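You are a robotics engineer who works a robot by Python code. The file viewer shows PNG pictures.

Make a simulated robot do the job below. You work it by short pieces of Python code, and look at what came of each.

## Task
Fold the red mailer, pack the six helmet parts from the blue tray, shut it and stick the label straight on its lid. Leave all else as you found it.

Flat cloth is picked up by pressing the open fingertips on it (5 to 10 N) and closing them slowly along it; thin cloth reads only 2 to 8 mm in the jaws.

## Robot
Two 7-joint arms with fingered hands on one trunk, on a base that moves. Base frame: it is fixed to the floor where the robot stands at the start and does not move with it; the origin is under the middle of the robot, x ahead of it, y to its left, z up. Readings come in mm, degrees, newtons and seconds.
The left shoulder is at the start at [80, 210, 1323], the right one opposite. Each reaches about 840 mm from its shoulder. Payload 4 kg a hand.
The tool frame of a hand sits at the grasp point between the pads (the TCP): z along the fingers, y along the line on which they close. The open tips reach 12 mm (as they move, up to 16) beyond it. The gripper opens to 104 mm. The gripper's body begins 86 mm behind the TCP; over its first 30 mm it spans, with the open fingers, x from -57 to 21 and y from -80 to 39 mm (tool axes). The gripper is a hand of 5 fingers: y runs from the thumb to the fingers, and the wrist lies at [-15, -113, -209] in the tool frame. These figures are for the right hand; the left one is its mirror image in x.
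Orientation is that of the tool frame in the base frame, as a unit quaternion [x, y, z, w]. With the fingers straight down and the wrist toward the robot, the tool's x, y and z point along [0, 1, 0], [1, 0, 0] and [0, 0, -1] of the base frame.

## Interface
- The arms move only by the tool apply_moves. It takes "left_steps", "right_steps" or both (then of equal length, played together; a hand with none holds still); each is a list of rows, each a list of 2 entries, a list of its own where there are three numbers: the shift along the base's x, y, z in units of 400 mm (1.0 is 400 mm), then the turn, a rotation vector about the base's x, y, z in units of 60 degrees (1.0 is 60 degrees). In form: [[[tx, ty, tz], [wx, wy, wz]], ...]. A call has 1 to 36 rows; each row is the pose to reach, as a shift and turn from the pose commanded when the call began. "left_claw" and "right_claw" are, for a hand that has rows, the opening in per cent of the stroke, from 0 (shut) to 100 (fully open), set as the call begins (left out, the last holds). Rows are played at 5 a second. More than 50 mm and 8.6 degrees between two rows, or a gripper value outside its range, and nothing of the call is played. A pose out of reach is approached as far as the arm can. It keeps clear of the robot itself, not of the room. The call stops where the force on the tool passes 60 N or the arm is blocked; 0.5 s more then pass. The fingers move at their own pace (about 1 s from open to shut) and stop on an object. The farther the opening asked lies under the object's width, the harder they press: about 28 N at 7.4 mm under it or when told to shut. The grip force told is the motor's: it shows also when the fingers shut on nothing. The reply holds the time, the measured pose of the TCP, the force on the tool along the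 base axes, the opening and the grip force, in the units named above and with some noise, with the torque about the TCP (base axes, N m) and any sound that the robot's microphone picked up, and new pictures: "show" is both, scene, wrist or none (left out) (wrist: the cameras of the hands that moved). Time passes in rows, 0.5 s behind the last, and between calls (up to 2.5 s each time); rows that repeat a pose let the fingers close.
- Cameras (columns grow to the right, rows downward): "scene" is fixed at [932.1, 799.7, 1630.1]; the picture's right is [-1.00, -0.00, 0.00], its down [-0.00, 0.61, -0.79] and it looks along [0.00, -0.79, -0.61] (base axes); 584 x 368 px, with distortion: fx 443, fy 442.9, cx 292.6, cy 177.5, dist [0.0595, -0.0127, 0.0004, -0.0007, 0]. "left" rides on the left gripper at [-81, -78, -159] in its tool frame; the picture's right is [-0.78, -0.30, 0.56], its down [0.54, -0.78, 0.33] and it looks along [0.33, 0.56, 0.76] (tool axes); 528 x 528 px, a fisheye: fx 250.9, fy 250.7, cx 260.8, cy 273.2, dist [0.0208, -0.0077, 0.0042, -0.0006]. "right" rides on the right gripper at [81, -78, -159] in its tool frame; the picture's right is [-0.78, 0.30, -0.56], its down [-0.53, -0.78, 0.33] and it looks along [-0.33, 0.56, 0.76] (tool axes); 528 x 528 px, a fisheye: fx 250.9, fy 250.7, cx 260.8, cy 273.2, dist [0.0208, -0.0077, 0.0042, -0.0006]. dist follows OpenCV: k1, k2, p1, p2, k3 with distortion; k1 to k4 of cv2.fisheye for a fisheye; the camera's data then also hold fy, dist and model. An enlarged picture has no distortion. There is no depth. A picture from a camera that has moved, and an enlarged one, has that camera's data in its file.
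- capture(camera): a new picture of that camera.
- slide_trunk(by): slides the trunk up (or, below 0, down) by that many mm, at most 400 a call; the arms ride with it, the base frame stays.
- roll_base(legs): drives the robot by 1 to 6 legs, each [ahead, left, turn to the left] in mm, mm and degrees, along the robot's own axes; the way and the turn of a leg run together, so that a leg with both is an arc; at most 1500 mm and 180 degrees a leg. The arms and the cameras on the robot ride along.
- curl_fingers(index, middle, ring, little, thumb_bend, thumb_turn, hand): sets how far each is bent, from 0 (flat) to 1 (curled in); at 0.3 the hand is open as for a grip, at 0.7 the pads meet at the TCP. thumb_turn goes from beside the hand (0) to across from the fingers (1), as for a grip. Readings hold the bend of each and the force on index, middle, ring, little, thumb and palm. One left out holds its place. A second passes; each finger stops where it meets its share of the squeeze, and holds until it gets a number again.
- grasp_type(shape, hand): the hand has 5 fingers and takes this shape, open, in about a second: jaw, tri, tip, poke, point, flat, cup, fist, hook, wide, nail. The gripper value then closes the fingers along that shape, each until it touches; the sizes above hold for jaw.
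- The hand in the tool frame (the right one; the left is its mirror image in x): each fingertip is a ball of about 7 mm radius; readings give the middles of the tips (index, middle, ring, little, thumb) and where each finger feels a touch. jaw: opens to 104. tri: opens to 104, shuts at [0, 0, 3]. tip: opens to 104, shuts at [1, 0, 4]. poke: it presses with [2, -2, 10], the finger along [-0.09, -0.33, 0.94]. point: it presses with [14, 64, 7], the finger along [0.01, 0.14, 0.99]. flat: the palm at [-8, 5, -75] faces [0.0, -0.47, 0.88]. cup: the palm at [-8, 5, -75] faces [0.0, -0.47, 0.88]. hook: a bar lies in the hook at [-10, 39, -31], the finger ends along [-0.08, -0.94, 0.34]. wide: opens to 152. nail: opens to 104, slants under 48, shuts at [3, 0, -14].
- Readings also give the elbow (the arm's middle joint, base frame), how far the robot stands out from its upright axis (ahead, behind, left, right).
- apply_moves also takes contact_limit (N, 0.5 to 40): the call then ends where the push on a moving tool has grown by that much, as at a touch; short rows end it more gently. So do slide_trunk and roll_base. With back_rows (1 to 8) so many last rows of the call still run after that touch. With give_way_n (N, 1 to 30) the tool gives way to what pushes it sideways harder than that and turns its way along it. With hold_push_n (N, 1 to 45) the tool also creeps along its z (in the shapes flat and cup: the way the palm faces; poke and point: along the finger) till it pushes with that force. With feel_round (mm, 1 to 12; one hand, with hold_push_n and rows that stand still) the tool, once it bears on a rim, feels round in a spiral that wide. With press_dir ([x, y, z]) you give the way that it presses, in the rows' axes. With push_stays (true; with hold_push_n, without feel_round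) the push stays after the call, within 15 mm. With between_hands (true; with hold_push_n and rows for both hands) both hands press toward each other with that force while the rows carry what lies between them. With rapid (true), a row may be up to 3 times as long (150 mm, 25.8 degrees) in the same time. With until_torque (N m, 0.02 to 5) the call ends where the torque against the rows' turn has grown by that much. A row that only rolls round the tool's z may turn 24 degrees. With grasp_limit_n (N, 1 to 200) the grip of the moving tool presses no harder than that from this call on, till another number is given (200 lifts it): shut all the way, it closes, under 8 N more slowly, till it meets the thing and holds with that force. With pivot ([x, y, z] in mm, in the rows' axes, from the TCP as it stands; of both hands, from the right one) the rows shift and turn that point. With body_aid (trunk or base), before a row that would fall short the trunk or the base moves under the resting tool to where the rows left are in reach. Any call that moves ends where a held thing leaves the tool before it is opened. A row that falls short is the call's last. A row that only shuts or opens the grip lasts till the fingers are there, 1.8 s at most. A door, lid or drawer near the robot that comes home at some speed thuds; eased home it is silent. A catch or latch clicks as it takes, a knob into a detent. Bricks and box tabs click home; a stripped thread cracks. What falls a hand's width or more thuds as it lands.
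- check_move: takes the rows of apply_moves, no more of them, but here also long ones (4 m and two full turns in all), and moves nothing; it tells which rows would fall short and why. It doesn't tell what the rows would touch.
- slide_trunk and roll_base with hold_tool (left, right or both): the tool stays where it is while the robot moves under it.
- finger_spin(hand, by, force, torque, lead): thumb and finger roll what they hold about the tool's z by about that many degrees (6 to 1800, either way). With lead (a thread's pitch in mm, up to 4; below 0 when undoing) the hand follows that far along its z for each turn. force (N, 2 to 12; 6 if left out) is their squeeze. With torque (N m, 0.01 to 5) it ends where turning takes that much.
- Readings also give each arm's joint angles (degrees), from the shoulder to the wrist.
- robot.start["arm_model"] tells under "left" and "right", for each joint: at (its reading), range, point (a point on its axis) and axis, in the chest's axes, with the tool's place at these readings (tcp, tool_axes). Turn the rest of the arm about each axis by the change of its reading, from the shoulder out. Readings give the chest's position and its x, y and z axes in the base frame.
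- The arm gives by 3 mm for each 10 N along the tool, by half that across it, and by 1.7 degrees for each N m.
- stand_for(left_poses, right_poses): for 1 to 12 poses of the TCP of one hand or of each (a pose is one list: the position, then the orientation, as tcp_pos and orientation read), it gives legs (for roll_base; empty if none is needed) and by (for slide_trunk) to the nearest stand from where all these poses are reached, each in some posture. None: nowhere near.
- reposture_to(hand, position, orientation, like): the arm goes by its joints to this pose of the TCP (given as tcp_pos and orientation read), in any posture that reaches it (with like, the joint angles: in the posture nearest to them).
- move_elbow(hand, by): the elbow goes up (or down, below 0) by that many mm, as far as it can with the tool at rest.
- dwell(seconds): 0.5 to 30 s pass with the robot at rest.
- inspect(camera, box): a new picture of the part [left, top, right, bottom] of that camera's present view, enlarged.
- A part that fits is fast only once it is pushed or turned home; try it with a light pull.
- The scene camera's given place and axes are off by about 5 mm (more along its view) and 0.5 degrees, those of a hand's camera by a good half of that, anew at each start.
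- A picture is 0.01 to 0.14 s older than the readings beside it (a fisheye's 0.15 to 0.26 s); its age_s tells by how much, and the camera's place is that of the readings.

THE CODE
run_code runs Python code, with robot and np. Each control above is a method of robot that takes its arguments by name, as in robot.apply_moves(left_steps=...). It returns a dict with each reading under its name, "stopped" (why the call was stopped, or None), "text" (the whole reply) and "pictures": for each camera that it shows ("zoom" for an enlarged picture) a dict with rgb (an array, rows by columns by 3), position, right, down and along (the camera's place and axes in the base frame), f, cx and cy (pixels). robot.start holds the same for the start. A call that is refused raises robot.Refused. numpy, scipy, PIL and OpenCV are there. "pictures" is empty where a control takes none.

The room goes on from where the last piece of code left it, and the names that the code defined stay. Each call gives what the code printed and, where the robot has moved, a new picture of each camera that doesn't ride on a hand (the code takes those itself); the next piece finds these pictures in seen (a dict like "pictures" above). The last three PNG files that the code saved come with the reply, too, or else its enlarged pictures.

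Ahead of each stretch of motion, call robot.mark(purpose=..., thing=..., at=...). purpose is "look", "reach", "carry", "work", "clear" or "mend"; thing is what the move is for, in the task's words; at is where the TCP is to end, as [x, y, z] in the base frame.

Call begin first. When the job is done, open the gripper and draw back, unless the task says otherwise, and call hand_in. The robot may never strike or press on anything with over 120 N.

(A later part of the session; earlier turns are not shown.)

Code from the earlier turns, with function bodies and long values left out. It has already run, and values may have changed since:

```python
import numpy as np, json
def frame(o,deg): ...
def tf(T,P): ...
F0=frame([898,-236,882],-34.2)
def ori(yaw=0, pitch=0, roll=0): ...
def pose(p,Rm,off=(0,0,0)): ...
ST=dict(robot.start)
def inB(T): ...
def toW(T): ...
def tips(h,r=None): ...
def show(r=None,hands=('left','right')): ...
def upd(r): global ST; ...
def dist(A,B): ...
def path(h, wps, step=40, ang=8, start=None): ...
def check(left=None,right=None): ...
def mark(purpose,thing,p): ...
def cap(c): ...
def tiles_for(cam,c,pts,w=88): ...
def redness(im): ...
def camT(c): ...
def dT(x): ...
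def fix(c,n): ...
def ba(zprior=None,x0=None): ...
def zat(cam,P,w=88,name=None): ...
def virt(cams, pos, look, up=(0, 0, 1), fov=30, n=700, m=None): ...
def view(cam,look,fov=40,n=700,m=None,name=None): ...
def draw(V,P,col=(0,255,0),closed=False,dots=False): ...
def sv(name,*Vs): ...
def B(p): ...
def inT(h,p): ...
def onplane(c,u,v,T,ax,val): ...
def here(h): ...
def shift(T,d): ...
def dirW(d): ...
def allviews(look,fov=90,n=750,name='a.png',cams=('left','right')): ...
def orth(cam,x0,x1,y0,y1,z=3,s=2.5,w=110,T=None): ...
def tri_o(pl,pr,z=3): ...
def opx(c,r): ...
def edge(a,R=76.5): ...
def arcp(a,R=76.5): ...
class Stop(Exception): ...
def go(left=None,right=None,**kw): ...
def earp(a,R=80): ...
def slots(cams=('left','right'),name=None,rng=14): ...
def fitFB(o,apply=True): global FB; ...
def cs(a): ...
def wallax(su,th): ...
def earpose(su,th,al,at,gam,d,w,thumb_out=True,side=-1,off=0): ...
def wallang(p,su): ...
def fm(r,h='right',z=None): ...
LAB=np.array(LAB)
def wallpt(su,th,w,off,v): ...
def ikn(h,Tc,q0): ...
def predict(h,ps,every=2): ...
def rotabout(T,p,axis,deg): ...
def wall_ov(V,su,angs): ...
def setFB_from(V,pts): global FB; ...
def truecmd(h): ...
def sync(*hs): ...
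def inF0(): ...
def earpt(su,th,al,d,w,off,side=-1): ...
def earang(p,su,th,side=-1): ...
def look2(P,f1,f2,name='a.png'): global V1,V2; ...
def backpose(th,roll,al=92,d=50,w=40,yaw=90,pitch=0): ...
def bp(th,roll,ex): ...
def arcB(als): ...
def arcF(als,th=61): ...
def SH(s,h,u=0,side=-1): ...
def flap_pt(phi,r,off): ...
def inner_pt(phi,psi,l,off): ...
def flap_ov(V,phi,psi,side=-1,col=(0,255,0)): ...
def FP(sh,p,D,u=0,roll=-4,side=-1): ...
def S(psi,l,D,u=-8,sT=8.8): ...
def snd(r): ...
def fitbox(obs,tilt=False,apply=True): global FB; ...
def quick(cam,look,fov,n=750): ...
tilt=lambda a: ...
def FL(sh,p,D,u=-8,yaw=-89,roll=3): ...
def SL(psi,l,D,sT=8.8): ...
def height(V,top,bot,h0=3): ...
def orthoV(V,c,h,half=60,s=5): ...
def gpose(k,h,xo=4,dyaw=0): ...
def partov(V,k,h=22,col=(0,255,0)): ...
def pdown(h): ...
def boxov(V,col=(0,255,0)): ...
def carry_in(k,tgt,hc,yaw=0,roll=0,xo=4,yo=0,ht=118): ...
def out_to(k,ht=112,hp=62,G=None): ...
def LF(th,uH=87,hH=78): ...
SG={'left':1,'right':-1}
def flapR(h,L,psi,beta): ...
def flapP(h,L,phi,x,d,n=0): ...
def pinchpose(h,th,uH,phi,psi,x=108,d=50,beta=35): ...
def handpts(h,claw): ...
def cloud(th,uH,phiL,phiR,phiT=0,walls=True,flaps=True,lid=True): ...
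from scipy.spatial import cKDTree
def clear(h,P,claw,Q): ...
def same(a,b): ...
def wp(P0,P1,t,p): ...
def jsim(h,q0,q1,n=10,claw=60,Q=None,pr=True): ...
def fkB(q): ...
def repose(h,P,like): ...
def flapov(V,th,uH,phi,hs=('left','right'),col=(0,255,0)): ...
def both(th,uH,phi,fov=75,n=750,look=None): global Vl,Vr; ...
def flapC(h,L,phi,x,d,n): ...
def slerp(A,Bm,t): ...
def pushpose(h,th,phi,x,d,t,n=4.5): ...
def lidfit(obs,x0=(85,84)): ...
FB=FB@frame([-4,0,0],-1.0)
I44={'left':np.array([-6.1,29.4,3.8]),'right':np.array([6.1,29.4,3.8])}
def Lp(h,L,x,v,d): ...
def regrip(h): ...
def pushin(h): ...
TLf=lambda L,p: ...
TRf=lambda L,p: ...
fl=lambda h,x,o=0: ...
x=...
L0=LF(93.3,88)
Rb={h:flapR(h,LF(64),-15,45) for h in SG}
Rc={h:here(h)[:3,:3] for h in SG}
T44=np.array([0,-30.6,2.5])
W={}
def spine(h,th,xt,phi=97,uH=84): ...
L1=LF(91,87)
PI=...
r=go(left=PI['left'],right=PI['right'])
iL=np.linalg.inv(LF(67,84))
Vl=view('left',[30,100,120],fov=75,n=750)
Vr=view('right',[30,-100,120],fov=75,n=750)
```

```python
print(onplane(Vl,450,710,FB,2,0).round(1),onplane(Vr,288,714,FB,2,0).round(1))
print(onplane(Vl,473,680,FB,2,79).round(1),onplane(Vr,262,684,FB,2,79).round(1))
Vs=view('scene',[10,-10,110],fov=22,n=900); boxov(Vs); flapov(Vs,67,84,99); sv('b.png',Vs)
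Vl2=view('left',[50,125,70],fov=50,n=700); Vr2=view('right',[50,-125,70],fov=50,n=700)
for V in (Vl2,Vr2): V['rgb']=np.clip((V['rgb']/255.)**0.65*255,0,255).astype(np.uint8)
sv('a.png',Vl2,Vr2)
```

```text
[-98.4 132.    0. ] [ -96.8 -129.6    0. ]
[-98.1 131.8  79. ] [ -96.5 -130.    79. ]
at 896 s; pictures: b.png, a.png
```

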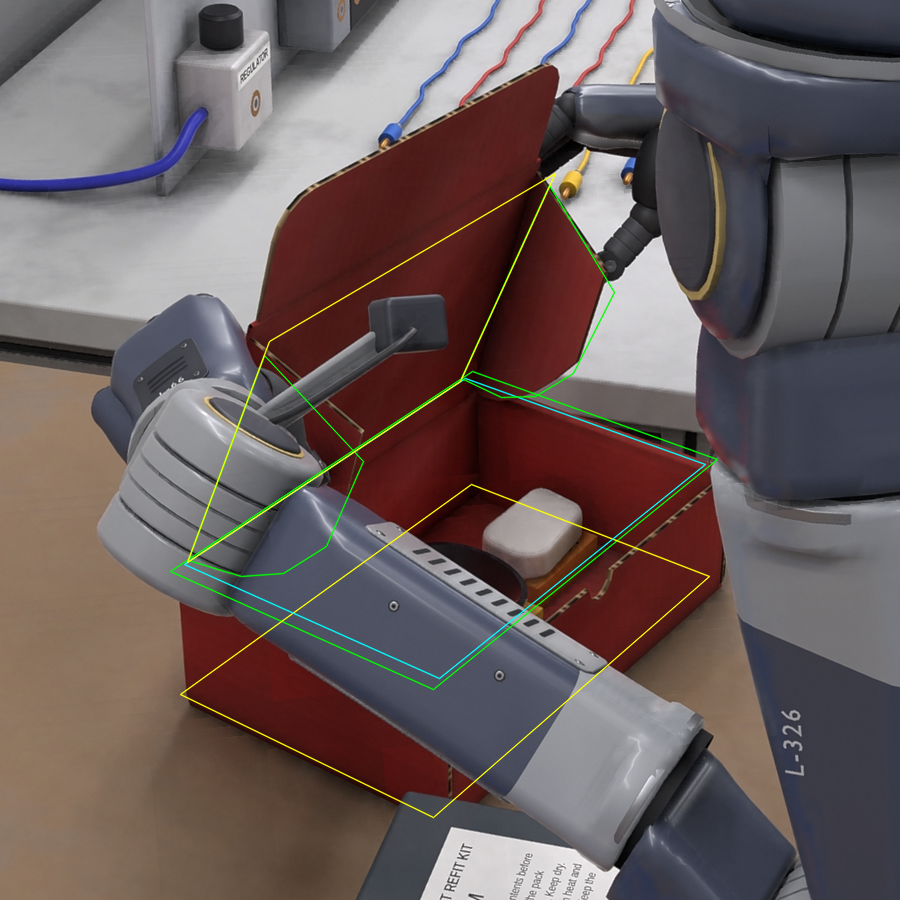

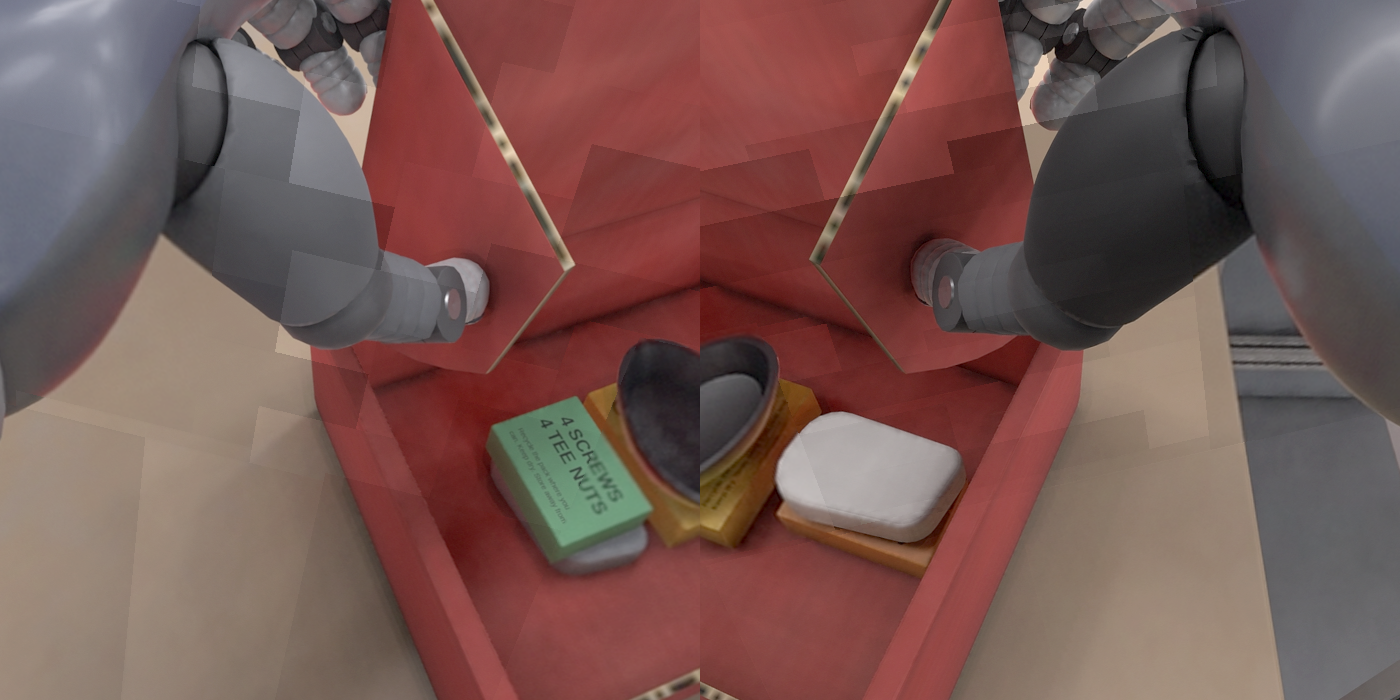

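```python
FB=FB@frame([-12,1,0],0.3)
x=lidfit([(Vl,TLf,(322,160)),(Vr,TRf,(426,148)),(Vl,fl('left',132.5),(452,350)),(Vr,fl('right',132.5),(290,347))],(73,84,100,100))
iL=np.linalg.inv(LF(x[0],84)); tl=tf(iL,tips('left')); tr=tf(iL,tips('right')); print(tl.round(0),tr.round(0))
xc=np.mean([tf(iL,tf(here(h),T44))[0] for h in SG]); print(xc)
ths=np.linspace(x[0],50,6)[1:]
SP={h:[spine(h,th,xc-0.8*(i+1)) for i,th in enumerate(ths)] for h in SG}
print([np.round(dist(a,b),1) for a,b in zip([here('left')]+SP['left'],SP['left'])])
r=check(left=SP['left'],right=SP['right']); assert 'every row is in reach' in r['text']
mark('work','lid of the mailer',SP['left'][-1])
r=go(left=SP['left'],right=SP['right'])
iL=np.linalg.inv(LF(50,84))
print(r.get('left_touch'),r.get('right_touch')); print(tf(iL,tips('left')).round(0),tf(iL,tips('right')).round(0))
Vl=view('left',[10,115,100],fov=70,n=750); Vr=view('right',[10,-115,100],fov=70,n=750)
for V in (Vl,Vr): V['rgb']=np.clip((V['rgb']/255.)**0.7*255,0,255).astype(np.uint8); flapov(V,50,84,99); draw(V,np.array([[-85.5,-132.5,0],[84,-132.5,0],[84,132.5,0],[-85.5,132.5,0]]),(255,0,255),closed=True)
sv('a.png',Vl,Vr)
```

```text
[ 73.9  84.2 105.9 103.7] [-0.9  1.   0.1 -0.6  0.3  0.3  0.1 -0.1 -0.2]
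[[118.  95.  -7.]
 [108. 107. -12.]
 [ 99. 121. -18.]
 [ 99. 140. -25.]
 [105. 116.  49.]] [[ 118.  -99.   -7.]
 [ 107. -110.   -9.]
 [  98. -124.  -14.]
 [  99. -142.  -21.]
 [ 106. -119.   52.]]
106.024308086973
[array([8.6, 0.3]), array([10.4,  0. ]), array([10.,  0.]), array([9.6, 0. ]), array([9.2, 0. ])]
every row is in reach
left fingertips at the last pose, as now bent (base frame): [[850.0, -180.0, 1032.0], [864.0, -177.0, 1022.0], [879.0, -173.0, 1016.0], [898.0, -165.0, 1018.0], [829.0, -128.0, 1002.0]]
right fingertips at the last pose, as now bent (base frame): [[710.0, -317.0, 1032.0], [704.0, -329.0, 1021.0], [699.0, -343.0, 1014.0], [691.0, -362.0, 1015.0], [665.0, -300.0, 1006.0]]
t 897.3 stopped: None []
  left tcp [  7.9 113.2 139.5] ypr [-34.4  31.1 -32.7] F [-0.6  1.7  1.3] gap 45.4 grip 0.1 ff [1.3, 0.1, 0.0, 0.0, 1.5, 0.0] q [-53.2, -19.8, 44.9, 113.3, 73.2, -53.3, -28.8]
  right tcp [   8.1 -112.8  140.4] ypr [34.9 30.9 33.6] F [ 0.6 -2.   1.9] gap 40.4 grip 0.4 ff [0.4, 1.0, 0.5, 0.1, 1.6, 0.0] q [80.5, -23.0, -15.4, 119.0, 66.9, -104.0, -51.7]
[[-6.2, 23.6, 5.2], None, None, None, [-4.6, -27.9, 6.1]] [[6.0, 23.4, 6.1], [-11.5, 22.1, 6.4], [-25.6, 22.1, 7.5], None, [4.2, -25.4, 6.9]]
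[[ 92. 100.  -8.]
 [ 79. 110.  -9.]
 [ 69. 124. -10.]
 [ 66. 143. -17.]
 [101. 119.  49.]] [[  92.  -98.   -8.]
 [  80. -110.   -6.]
 [  71. -124.   -3.]
 [  67. -144.  -10.]
 [ 101. -118.   46.]]
at 897 s; pictures: scene, a.png
```

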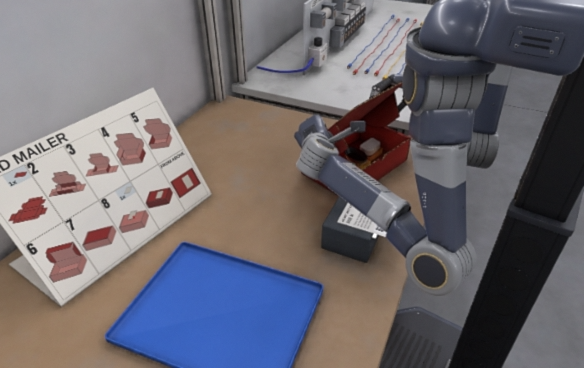

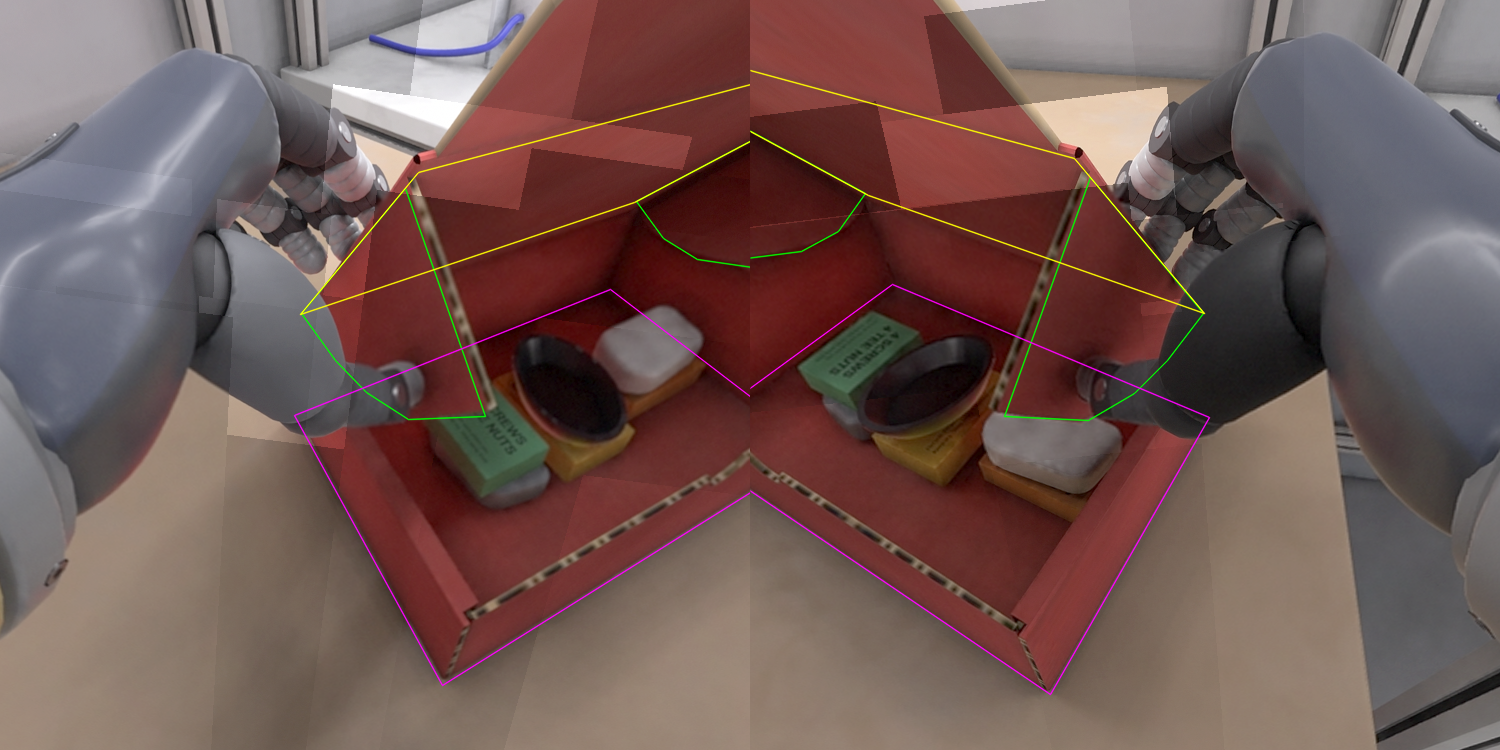

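```python
SP={h:[spine(h,th,xx,phi=ph) for th,xx,ph in ((45,102,96),(40,104,95),(36,106,93),(33,107,92))] for h in SG}
for h in SG:
    P=SP[h][-1]; s=SG[h]
    SP[h]+=[shift(P,[0,s*7,0.5]),shift(P,[5,s*13,8]),shift(P,[13,s*21,19]),shift(P,[20,s*36,30]),shift(P,[22,s*60,42])]
for P,th in zip(SP['left'],(45,40,36,33,33,38,45,50,50)):
    H,R=handpts('left',44); Wp=tf(P,H); d=cKDTree(cloud(th,84,90,90,lid=False,flaps=False)).query(Wp)[0]-R; i=d.argsort()[:2]; print(P[:3,3].round(0),[(int(k),round(d[k])) for k in i],(Wp[:,2]-R).min().round(0))
print([B(p).round(0) for p in (LAB.values() if isinstance(LAB,dict) else LAB)]); predict('left',SP['left'],2); predict('right',SP['right'],4)
r=check(left=SP['left'],right=SP['right']); assert 'every row is in reach' in r['text']
mark('work','lid of the mailer',SP['left'][3])
r=go(left=SP['left'][:4],right=SP['right'][:4])
print(r.get('left_touch'),r.get('right_touch'))
Vl=view('left',[10,115,90],fov=70,n=750); Vr=view('right',[10,-115,90],fov=70,n=750)
for V in (Vl,Vr): V['rgb']=np.clip((V['rgb']/255.)**0.7*255,0,255).astype(np.uint8); flapov(V,33,84,92)
sv('a.png',Vl,Vr)
```

```text
[  5. 113. 132.] [(24, 32), (25, 39)] 110.0
[  2. 114. 125.] [(24, 25), (25, 32)] 104.0
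[ -1. 116. 120.] [(24, 19), (25, 27)] 98.0
[ -3. 117. 116.] [(24, 15), (25, 23)] 94.0
[ -3. 124. 116.] [(24, 16), (25, 26)] 95.0
[  2. 130. 124.] [(24, 23), (25, 35)] 102.0
[ 10. 138. 135.] [(24, 36), (25, 48)] 113.0
[ 17. 153. 146.] [(24, 52), (12, 64)] 124.0
[ 19. 177. 158.] [(24, 75), (6, 85)] 136.0
[array([-136.,  204.,   75.]), array([-244.,  163.,   74.]), array([-164.,  276.,   75.]), array([-271.,  234.,   75.])]
1 [-53. -21.  44. 111.  76. -52. -32.] elbow [-417.  304.  172.] wrist [-120.  297.  218.] 0.0
3 [-52. -22.  43. 110.  78. -51. -34.] elbow [-423.  308.  175.] wrist [-124.  299.  209.] 0.0
5 [-53. -21.  47. 110.  78. -55. -34.] elbow [-416.  302.  171.] wrist [-119.  312.  217.] 0.0
7 [-55. -14.  58. 109.  75. -66. -32.] elbow [-388.  279.  158.] wrist [-104.  335.  239.] 0.0
8 [-55.  -9.  67. 109.  74. -76. -32.] elbow [-367.  258.  151.] wrist [-102.  359.  251.] 0.0
3 [  81.  -24.  -13.  115.   66. -105.  -58.] elbow [-285.  -46.  181.] wrist [-124. -299.  209.] 0.0
7 [  82.  -13.  -15.  114.   70. -107.  -47.] elbow [-265.  -94.  160.] wrist [-104. -335.  239.] 0.0
8 [  83.   -8.  -14.  113.   73. -109.  -44.] elbow [-254. -119.  153.] wrist [-102. -359.  251.] 0.0
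every row is in reach
left fingertips at the last pose, as now bent (base frame): [[904.0, -141.0, 1049.0], [918.0, -139.0, 1040.0], [932.0, -136.0, 1034.0], [951.0, -128.0, 1035.0], [883.0, -92.0, 1020.0]]
right fingertips at the last pose, as now bent (base frame): [[671.0, -369.0, 1048.0], [668.0, -383.0, 1039.0], [660.0, -395.0, 1030.0], [652.0, -414.0, 1031.0], [624.0, -350.0, 1021.0]]
t 898.6 stopped: None []
  left tcp [ -2.7 118.4 116. ] ypr [-34.6  31.1 -32.6] F [1.8 0.9 1.8] gap 47.1 grip 0.1 ff [0.1, 2.4, 0.1, 0.0, 1.6, 0.0] q [-51.4, -23.4, 41.2, 110.6, 78.4, -49.3, -35.3]
  right tcp [  -2.8 -116.2  115.8] ypr [35.3 31.2 33.5] F [ 0.9 -1.1  3.4] gap 41.3 grip 0.9 ff [0.0, 4.8, 0.0, 0.0, 1.6, 0.0] q [80.4, -24.4, -11.8, 115.4, 66.8, -105.0, -57.9]
[None, [13.8, 27.9, 9.6], None, None, [-4.3, -30.1, 8.7]] [None, [-13.6, 27.8, 11.0], None, None, [3.2, -28.0, 7.4]]
at 899 s; pictures: scene, a.png
```

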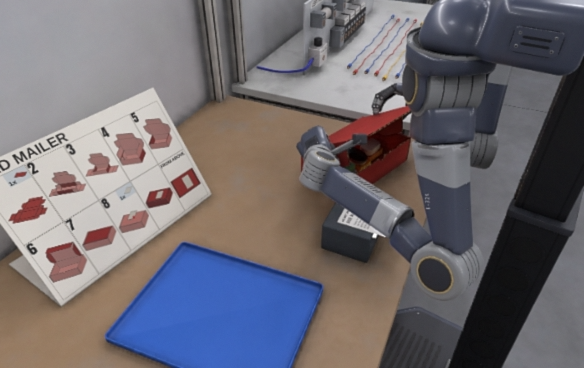

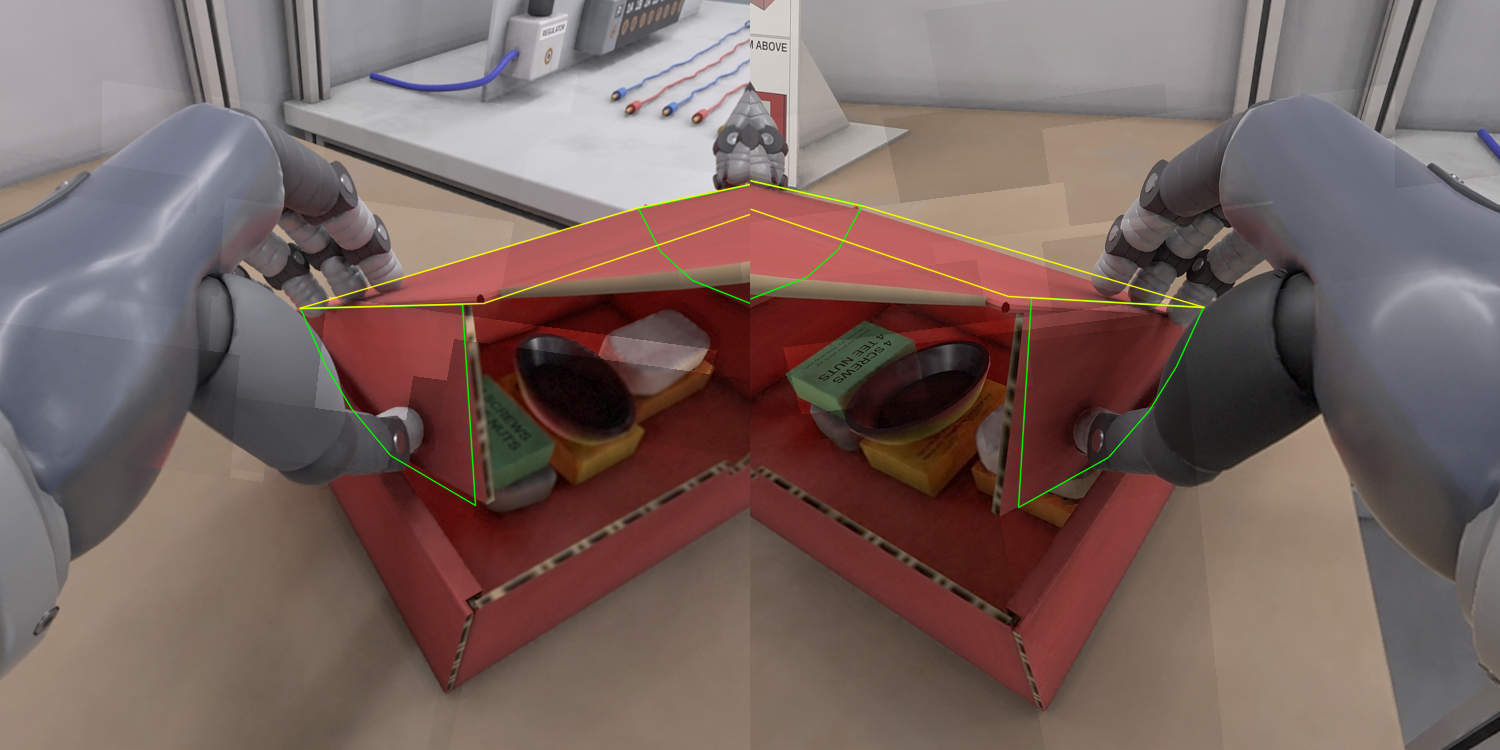

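```python
mark('clear','lid of the mailer',SP['left'][-1])
r=go(left=SP['left'][4:],right=SP['right'][4:])
```

```text
t 899.8 stopped: stopped in row 4 (right hand): the held thing left the tool; the commanded pose is now the measured one []
  left tcp [  1.  130.8 123.4] ypr [-34.4  31.1 -32.7] F [0.8 0.6 0.1] gap 44.9 grip 0.0 ff [0.6, 0.1, 0.1, 0.1, 0.0, 0.1] q [-52.8, -22.4, 46.0, 110.6, 78.8, -52.9, -34.6]
  right tcp [   2.2 -128.4  125. ] ypr [34.4 30.4 33.8] F [0.5 0.9 0.2] gap 44.6 grip 0.0 ff [0.2, 0.0, 0.0, 0.0, 0.0, 0.1] q [80.3, -21.0, -12.0, 115.4, 67.9, -105.8, -54.3]
Traceback (most recent call last):
  File "code217", line 3, in <module>
    r=go(left=SP['left'][4:],right=SP['right'][4:])
  File "code34", line 5, in go
    if r['stopped']: raise Stop(r['stopped'])
                     ^^^^^^^^^^^^^^^^^^^^^^^^
Stop: stopped in row 4 (right hand): the held thing left the tool; the commanded pose is now the measured one
at 900 s; pictures: scene
```

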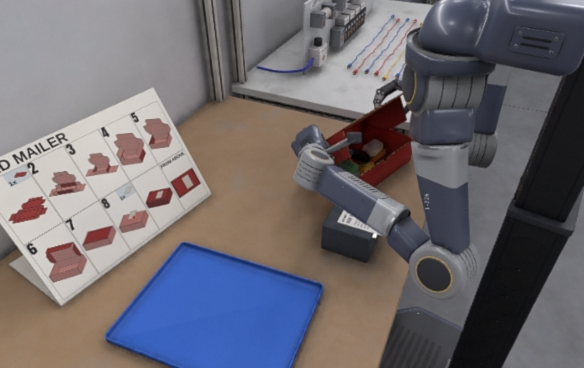

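```python
Vl=view('left',[0,70,120],fov=85,n=800); Vr=view('right',[0,-70,120],fov=85,n=800)
for V in (Vl,Vr): V['rgb']=np.clip((V['rgb']/255.)**0.8*255,0,255).astype(np.uint8); flapov(V,50,84,88); draw(V,np.array([[-85.5,-132.5,0],[84,-132.5,0],[84,132.5,0],[-85.5,132.5,0]]),(255,0,255),closed=True)
sv('a.png',Vl,Vr)
Vs=view('scene',[0,0,110],fov=24,n=800); flapov(Vs,50,84,88); boxov(Vs); sv('b.png',Vs)
```

```text
at 900 s; pictures: a.png, b.png
```

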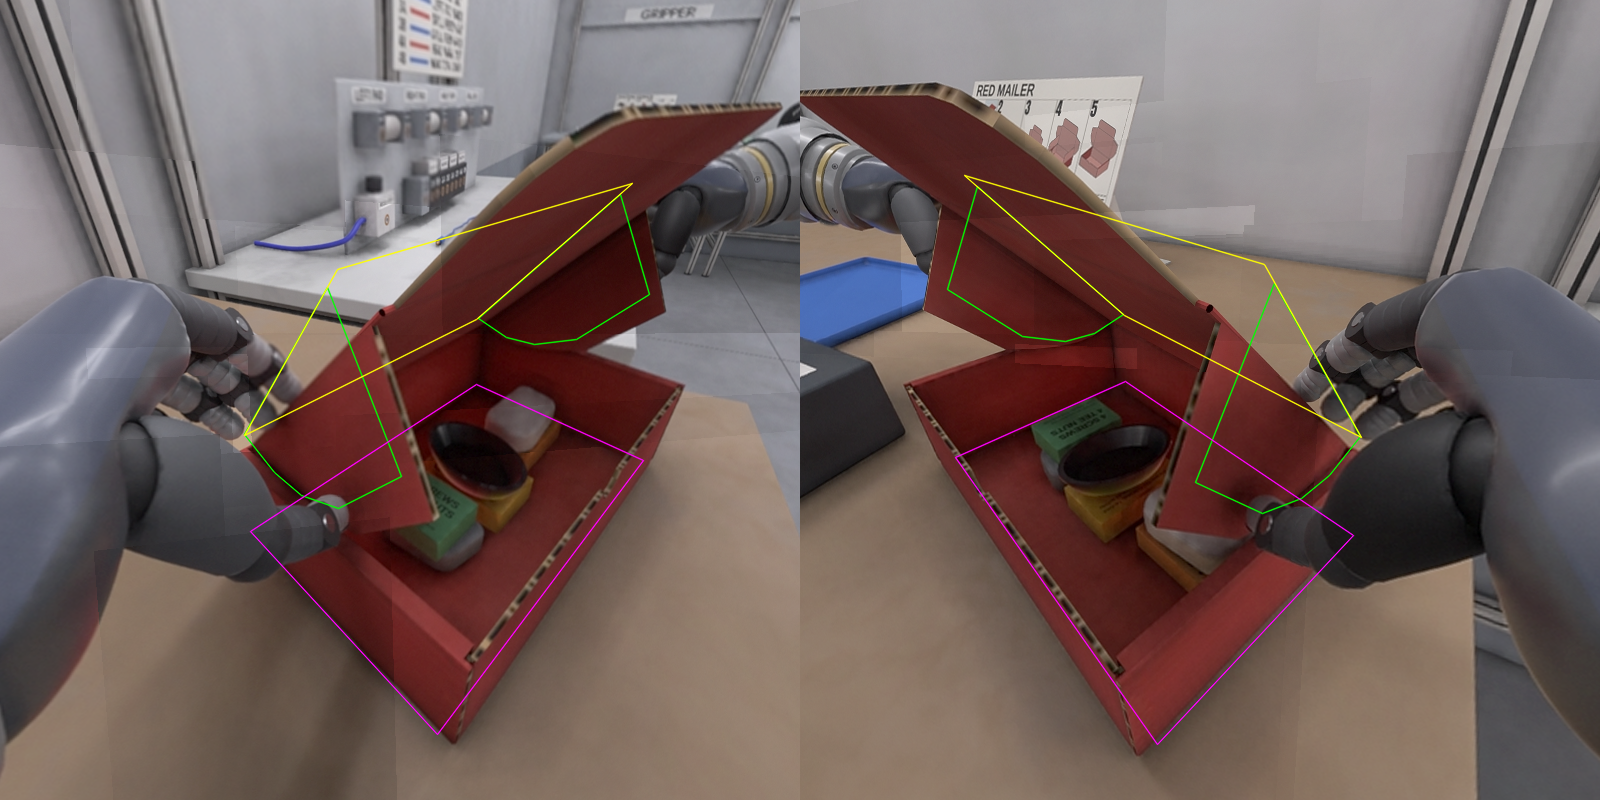

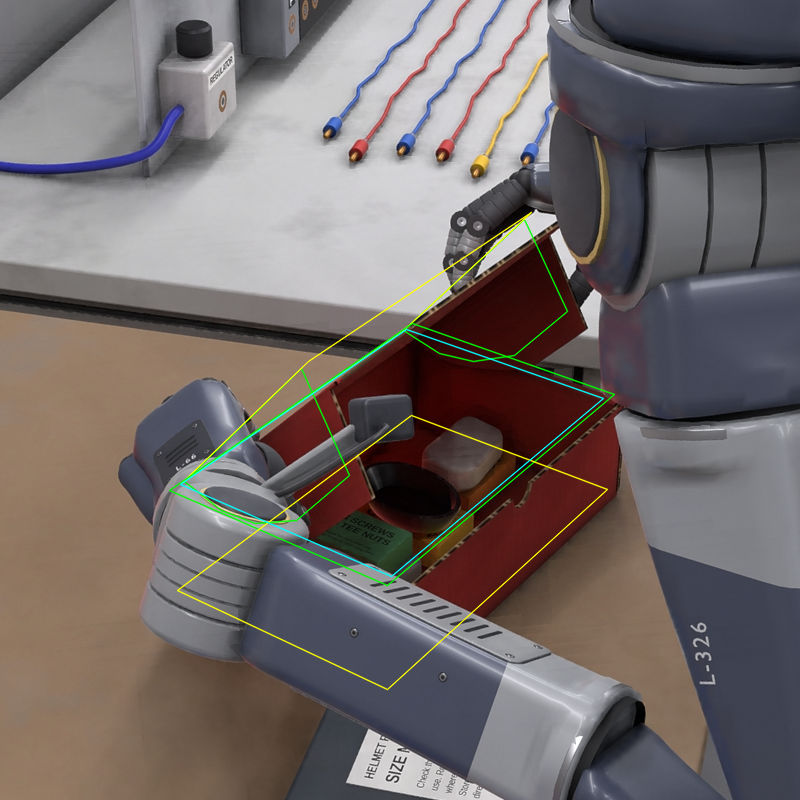

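```python
fitbox([(Vl,(-85.5,132.5,0),(455,744)),(Vl,(-89,-132.5,79),(684,385)),(Vr,(-85.5,-132.5,0),(338,755)),(Vr,(-89,132.5,79),(105,385))])
x=lidfit([(Vl,TLf,(381,313)),(Vr,TRf,(409,308)),(Vl,fl('left',132.5),(436,518)),(Vr,fl('right',132.5),(356,526))],(41,84,88,88))
T=np.linalg.inv(F0)@FB; print('F0',T[:2,3].round(0),np.degrees(np.arctan2(T[1,0],T[0,0])).round(1))
Ch=frame(ST['chest position'],ST['robot x, y, heading'][2]); ChB=inB(Ch); print('chest',ChB[:3,3].round(0),np.degrees(np.arctan2(ChB[1,0],ChB[0,0])).round(1))
LB=np.array([B(p) for p in (LAB.values() if isinstance(LAB,dict) else LAB)]); print(LB.round(0))
ld=(LB[0]+LB[2]-LB[1]-LB[3]); lyaw=np.degrees(np.arctan2(ld[1],ld[0])); lend=(LB[1]+LB[3])/2; print(lyaw,lend)
def tuckP(th,phi,s,v,n=0,uH=84):
    p=np.radians(phi); return tf(LF(th,uH),np.array([164+s*np.cos(p)+n*np.sin(p),v,s*np.sin(p)-n*np.cos(p)]))
tests={'left':[('tuck0',pose(tuckP(48,0,55,-60),ori(0,42,0))),('tuck85',pose(tuckP(48,85,55,-60),ori(0,86,0))),('spine',pose([-70,-60,120],ori(0,45,0))),('press',pose([-70,-10,85],ori(0,20,0))),
 ('lab',pose(lend+np.array([np.cos(np.radians(lyaw)),np.sin(np.radians(lyaw)),0])*12,ori(lyaw,78,0))),('place',pose([-48,0,130],ori(0,58,0)))],
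 'right':[('stop',pose([70,-125,45],ori(25,25,25))),('rub',pose([40,0,90],ori(40,25,0)))]}
def standtest(back,left,dz,turn=0):
    C=Ch@frame([-back,left,dz],turn); iC=np.linalg.inv(C); print('---',back,left,dz,turn)
    for h in tests:
        q=np.array([10,10,-10,100,10,-50,10.]) if h=='left' else np.array([60,20,-30,80,60,-80,-30.])
        for nm,P in tests[h]:
            q,Pj,e=ikn(h,iC@toW(P),q); q,Pj,e=ikn(h,iC@toW(P),q); print('  ',nm,q.round(0),'elb',B(tf(C,Pj[3])).round(0),'wr',B(tf(C,Pj[5])).round(0),round(e))
for a in ((170,0,0),(220,-40,-60),(330,0,-100)): standtest(*a)
```

```text
fit [-6.3  0.5  0.4] res [-3.1  1.8  5.4 -1.1  5.9 -0.5 -2.  -3.2]
[46.  77.9 88.5 89.2] [ 0.9  0.3  2.   0.4  0.8  0.9  0.8 -0.9 -2.1]
F0 [-128.  -68.] -10.7
chest [-343.   16.  447.] 11.5
[[-129.  204.   75.]
 [-236.  165.   74.]
 [-156.  277.   75.]
 [-263.  235.   75.]]
20.60085914752326 [-249.7  200.    74.5]
--- 170 0 0 0
   tuck0 [-30.  20. -41. 104. -53. -75.  56.] elb [-388.  188.  160.] wr [-287.  -45.  320.] 0
   tuck85 [ -26.   11.  -49.   63. -123.  -78.  123.] elb [-428.  207.  150.] wr [-286.  -45.   68.] 0
   spine [-26.   7. -45.  89. -73. -60.  81.] elb [-449.  212.  148.] wr [-298.  -45.  188.] 0
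   press [-19.   9. -37.  98. -36. -65.  50.] elb [-445.  212.  148.] wr [-248.    5.  243.] 0
   lab [ -34.  -32.  -11.   77. -138.  -88.  143.] elb [-638.  276.  204.] wr [-457.  138.    7.] 0
   place [ -26.   -3.  -29.   88. -103.  -44.  102.] elb [-504.  221.  148.] wr [-286.   15.  145.] 0
   stop [ 51.  10. -33.  81.  62. -50. -39.] elb [-370. -239.  149.] wr [ -72. -272.  167.] 0
   rub [ 38.   9. -45.  96.  32. -45. -29.] elb [-368. -235.  149.] wr [ -97. -134.  232.] 0
--- 220 -40 -60 0
   tuck0 [-25.  26. -33. 110. -40. -73.  41.] elb [-400.  138.  110.] wr [-287.  -45.  320.] 0
   tuck85 [ -18.    6.  -39.   78. -133.  -58.  125.] elb [-500.  166.   87.] wr [-286.  -45.   68.] 0
   spine [-20.   8. -37. 100. -61. -52.  63.] elb [-491.  163.   88.] wr [-298.  -45.  188.] 0
   press [-14.  15. -31. 104. -24. -69.  35.] elb [-456.  162.   93.] wr [-248.    5.  243.] 0
   lab [ -35.  -37.    2.   93. -139.  -72.  144.] elb [-698.  233.  160.] wr [-457.  138.    7.] 0
   place [-21.  -1. -21.  98. -88. -31.  84.] elb [-539.  166.   87.] wr [-286.   15.  145.] 0
   stop [ 41.  20. -36.  83.  52. -46. -18.] elb [-363. -310.  100.] wr [ -72. -272.  167.] 0
   rub [ 25.  26. -45.  92.  25. -48.  -6.] elb [-318. -299.  112.] wr [ -97. -134.  232.] 0
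--- 330 0 -100 0
   tuck0 [-25.  46. -27.  87. -29. -66.  41.] elb [-432.  132.  126.] wr [-287.  -45.  320.] 0
   tuck85 [ -19.   29.  -42.   62. -117.  -57.  124.] elb [-499.  168.   78.] wr [-286.  -45.   68.] 0
   spine [-29.  29. -23.  81. -49. -48.  57.] elb [-506.  141.   76.] wr [-298.  -45.  188.] 0
   press [-23.  37. -18.  81. -17. -66.  31.] elb [-470.  144.   95.] wr [-248.    5.  243.] 0
   lab [ -25.  -19.    1.   93. -141.  -52.  139.] elb [-745.  198.   69.] wr [-457.  138.    7.] 0
   place [-27.  22. -12.  81. -73. -28.  73.] elb [-541.  151.   61.] wr [-286.   15.  145.] 0
   stop [ 31.  44. -32.  56.  65. -43. -21.] elb [-366. -314.  120.] wr [ -72. -272.  167.] 0
   rub [ 21.  49. -43.  67.  44. -44. -13.] elb [-337. -289.  139.] wr [ -97. -134.  232.] 0
at 900 s; pictures: none, as the robot has not moved
```

```python
for a in ((250,0,0),(250,-50,0)): standtest(*a)
sync()
Pl=here('left'); Pr=here('right')
# left: out and up; right: out, back and down to beside the box's back corner
Rs=ori(28,22,22)
I60=np.array([6.1,38,3.8]); M60=np.array([-11.3,38,4.4])
STOP=pose([84+9,-106,50],Rs,I60)
print('stop tips',tf(STOP,np.array([I60,M60,[-28,39,0],[-43,39,-16],[0,-38.5,2.4]])).round(0))
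relL=path('left',[(shift(Pl,[6,10,12]),17),(shift(Pl,[12,28,28]),25),shift(Pl,[10,58,58]),shift(Pl,[0,75,95])],step=45)
R1=shift(Pr,[12,-28,28]); Rpre=shift(STOP,[22,-28,12])
relR=path('right',[(shift(Pr,[6,-10,12]),17),(R1,25),wp(R1,Rpre,.3,R1[:3,3]+[26,-20,-8]),wp(R1,Rpre,.7,Rpre[:3,3]+[-8,-14,36]),Rpre],step=45)
Qq=cloud(47,84,89,89)
print([clear('left',P,44,Qq) for P in relL]); print([clear('right',P,60,Qq) for P in relR+[STOP]])
H,R=handpts('right',60); d=cKDTree(Qq).query(tf(STOP,H))[0]-R; print([(int(k),round(d[k])) for k in d.argsort()[:6]])
predict('right',relR,2)
```

```text
--- 250 0 0 0
   tuck0 [-28.  26. -33.  95. -46. -64.  53.] elb [-439.  166.  170.] wr [-287.  -45.  320.] 0
   tuck85 [ -26.   20.  -43.   53. -123.  -73.  131.] elb [-464.  179.  160.] wr [-286.  -45.   68.] 0
   spine [-29.  15. -32.  80. -69. -50.  79.] elb [-494.  181.  152.] wr [-298.  -45.  188.] 0
   press [-23.  18. -25.  86. -29. -58.  44.] elb [-476.  181.  157.] wr [-248.    5.  243.] 0
   lab [ -31.  -24.   -3.   75. -141.  -76.  146.] elb [-683.  236.  180.] wr [-457.  138.    7.] 0
   place [ -29.    8.  -17.   78. -102.  -36.  104.] elb [-532.  187.  147.] wr [-286.   15.  145.] 0
   stop [ 39.  26. -33.  64.  69. -40. -37.] elb [-373. -286.  170.] wr [ -72. -272.  167.] 0
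   rub [ 28.  26. -43.  78.  38. -38. -23.] elb [-359. -269.  172.] wr [ -97. -134.  232.] 0
--- 250 -50 0 0
   tuck0 [-21.  19. -31. 103. -43. -59.  46.] elb [-464.  135.  157.] wr [-287.  -45.  320.] 0
   tuck85 [ -20.   10.  -35.   62. -137.  -65.  137.] elb [-505.  145.  149.] wr [-286.  -45.   68.] 0
   spine [-21.   6. -30.  88. -70. -41.  75.] elb [-527.  146.  147.] wr [-298.  -45.  188.] 0
   press [-15.  12. -25.  93. -24. -55.  35.] elb [-498.  145.  150.] wr [-248.    5.  243.] 0
   lab [ -35.  -28.    7.   76. -143.  -74.  153.] elb [-688.  198.  190.] wr [-457.  138.    7.] 0
   place [ -30.    1.   -8.   85. -109.  -27.  109.] elb [-556.  146.  147.] wr [-286.   15.  145.] 0
   stop [ 35.  24. -36.  67.  62. -35. -28.] elb [-368. -325.  166.] wr [ -72. -272.  167.] 0
   rub [ 20.  27. -43.  77.  28. -36. -10.] elb [-338. -304.  174.] wr [ -97. -134.  232.] 0
stop tips [[  93. -106.   50.]
 [ 101. -120.   43.]
 [ 108. -135.   41.]
 [ 112. -155.   49.]
 [  28. -135.   22.]]
[(9.0, 0, 114.0), (31.0, 0, 130.0), (66.0, 0, 160.0), (85.0, 24, 197.0)]
[(16.0, 0, 112.0), (37.0, 0, 128.0), (59.0, 0, 121.0), (47.0, 24, 92.0), (26.0, 0, 63.0), (21.0, 0, 27.0), (-3.0, 24, 15.0)]
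[(24, -3), (2, 1), (1, 1), (0, 5), (25, 5), (7, 7)]
1 [  81.  -12.  -13.  115.   71. -108.  -46.] elbow [-258.  -97.  158.] wrist [-103. -340.  247.] 0.0
3 [ 78.  -8. -18. 109.  65. -97. -50.] elbow [-255. -119.  153.] wrist [ -66. -339.  231.] 0.0
5 [ 75. -13. -22. 103.  56. -84. -60.] elbow [-270. -102.  158.] wrist [ -45. -301.  185.] 0.0
at 900 s; pictures: scene
```

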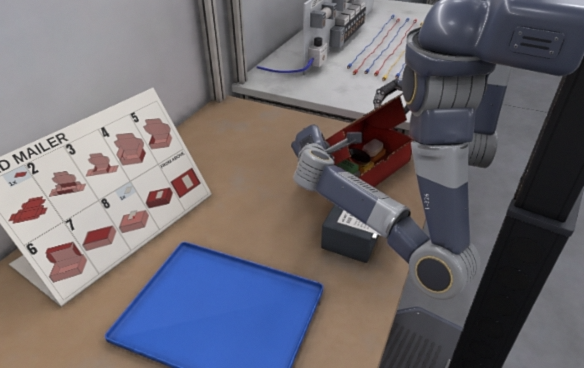

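```python
Rs=ori(40,12,15); STOP=pose([84+9,-104,52],Rs,I60); Rpre=shift(STOP,[20,-22,10])
H,R=handpts('right',60); d=cKDTree(Qq).query(tf(STOP,H))[0]-R; print([(int(k),round(d[k])) for k in d.argsort()[:6]],(tf(STOP,H)[:,2]-R).min())
relR=path('right',[(shift(Pr,[6,-10,12]),17),(R1,25),wp(R1,Rpre,.3,R1[:3,3]+[28,-18,-8]),wp(R1,Rpre,.7,Rpre[:3,3]+[-6,-12,36]),Rpre],step=45)
print([clear('right',P,60,Qq) for P in relR])
a=relL+[relL[-1]]*(len(relR)-len(relL))
r=check(left=a,right=relR); assert 'every row is in reach' in r['text']
mark('clear','lid of the mailer',a[-1])
r=go(left=a[:2],right=relR[:2])
mark('reach','back of the mailer, to steady it',Rpre)
r=go(left=a[2:],right=relR[2:],right_claw=60)
mark('reach','tuck flap of the lid',np.array([-244,156,218.]))
r=upd(robot.roll_base(legs=[[-250,0,0]],hold_tool='right')); sync(); show(r); print(r['robot x, y, heading'],B(r['left_elbow']).round(0),B(r['right_elbow']).round(0))
```

```text
[(0, 3), (1, 4), (2, 4), (6, 12), (7, 13), (8, 15)] 29.34642915596696
[(16.0, 0, 112.0), (37.0, 0, 128.0), (46.0, 0, 125.0), (55.0, 0, 122.0), (44.0, 0, 97.0), (26.0, 0, 72.0), (17.0, 0, 56.0), (19.0, 0, 39.0)]
every row is in reach
left fingertips at the last pose, as now bent (base frame): [[911.0, -110.0, 1110.0], [926.0, -107.0, 1101.0], [940.0, -104.0, 1095.0], [959.0, -95.0, 1097.0], [891.0, -61.0, 1082.0]]
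right fingertips at the last pose, as now bent (base frame): [[737.0, -389.0, 939.0], [736.0, -405.0, 934.0], [733.0, -422.0, 934.0], [731.0, -440.0, 941.0], [677.0, -386.0, 926.0]]
t 900.7 stopped: None []
  left tcp [ 23.2 157.  150.5] ypr [-34.8  30.8 -32.7] F [0.4 0.1 0.6] gap 43.4 grip 0.0 ff [0.0, 0.1, 0.0, 0.0, 0.0, 0.0] q [-54.5, -15.8, 58.2, 111.4, 76.5, -65.5, -31.5]
  right tcp [  20.9 -158.1  152.7] ypr [34.2 30.4 33.7] F [ 0.6 -0.2  0. ] gap 45.0 grip 0.0 ff [0.0, 0.1, 0.0, 0.0, 0.0, 0.0] q [80.6, -12.9, -12.8, 115.8, 71.6, -107.6, -45.7]
t 902.5 stopped: None []
  left tcp [  7.5 205.  219.9] ypr [-34.8  30.9 -32.6] F [ 0.1 -0.1 -0.3] gap 43.4 grip 0.1 ff [0.0, 0.0, 0.1, 0.0, 0.0, 0.0] q [-45.1, 9.1, 76.7, 117.5, 65.9, -103.2, -28.6]
  right tcp [  85.6 -155.7   57.4] ypr [40.  11.7 15.3] F [ 0.1 -0.2 -0.3] gap 62.8 grip 0.1 ff [0.0, 0.1, 0.0, 0.0, 0.0, 0.1] q [66.2, -1.4, -25.0, 103.0, 49.5, -91.9, -56.4]
t 908.2 stopped: None []
  left tcp [-239.1  154.1  218.9] ypr [-34.8  30.9 -32.6] F [ 0.4  0.1 -0.2] gap 43.4 grip 0.0 ff [0.1, 0.1, 0.1, 0.0, 0.0, 0.1] q [-45.3, 8.9, 76.8, 117.6, 66.1, -103.1, -28.5]
  right tcp [  81.8 -156.6   55.6] ypr [40.  11.9 15.3] F [ 0.4 -0.3 -0.2] gap 62.8 grip 0.0 ff [0.0, 0.0, 0.0, 0.0, 0.0, 0.0] q [35.0, 43.5, -31.9, 49.6, 66.1, -60.8, -45.5]
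[310.3, 171.2, -33.3] [-531.  144.  151.] [-300. -310.  217.]
at 908 s; pictures: scene
```

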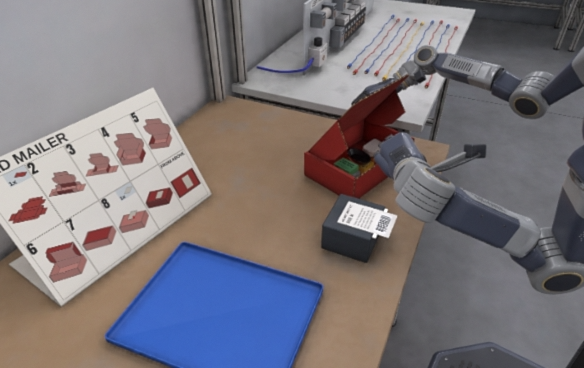

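```python
Vl=view('left',[0,0,130],fov=70,n=900); Vr=view('right',[40,-110,70],fov=90,n=900); Vs=view('scene',[0,0,110],fov=22,n=900)
def tuckov(V,th,phi,uH=84,col=(0,255,255)):
    draw(V,np.array([tuckP(th,phi,s,v,uH=uH) for s,v in ((0,-115),(50,-115),(69,-95),(69,95),(50,115),(0,115))]),col,closed=True)
for V in (Vl,Vr,Vs): flapov(V,48,84,89); tuckov(V,48,0); draw(V,np.array([[-85.5,-132.5,0],[84,-132.5,0],[84,132.5,0],[-85.5,132.5,0]]),(255,0,255),closed=True); draw(V,np.array([[-85.5,-132.5,79],[84,-132.5,79],[84,132.5,79],[-85.5,132.5,79]]),(255,0,255),closed=True)
sv('a.png',Vl); sv('b.png',Vr); sv('c.png',Vs)
```

```text
at 908 s; pictures: a.png, b.png, c.png
```

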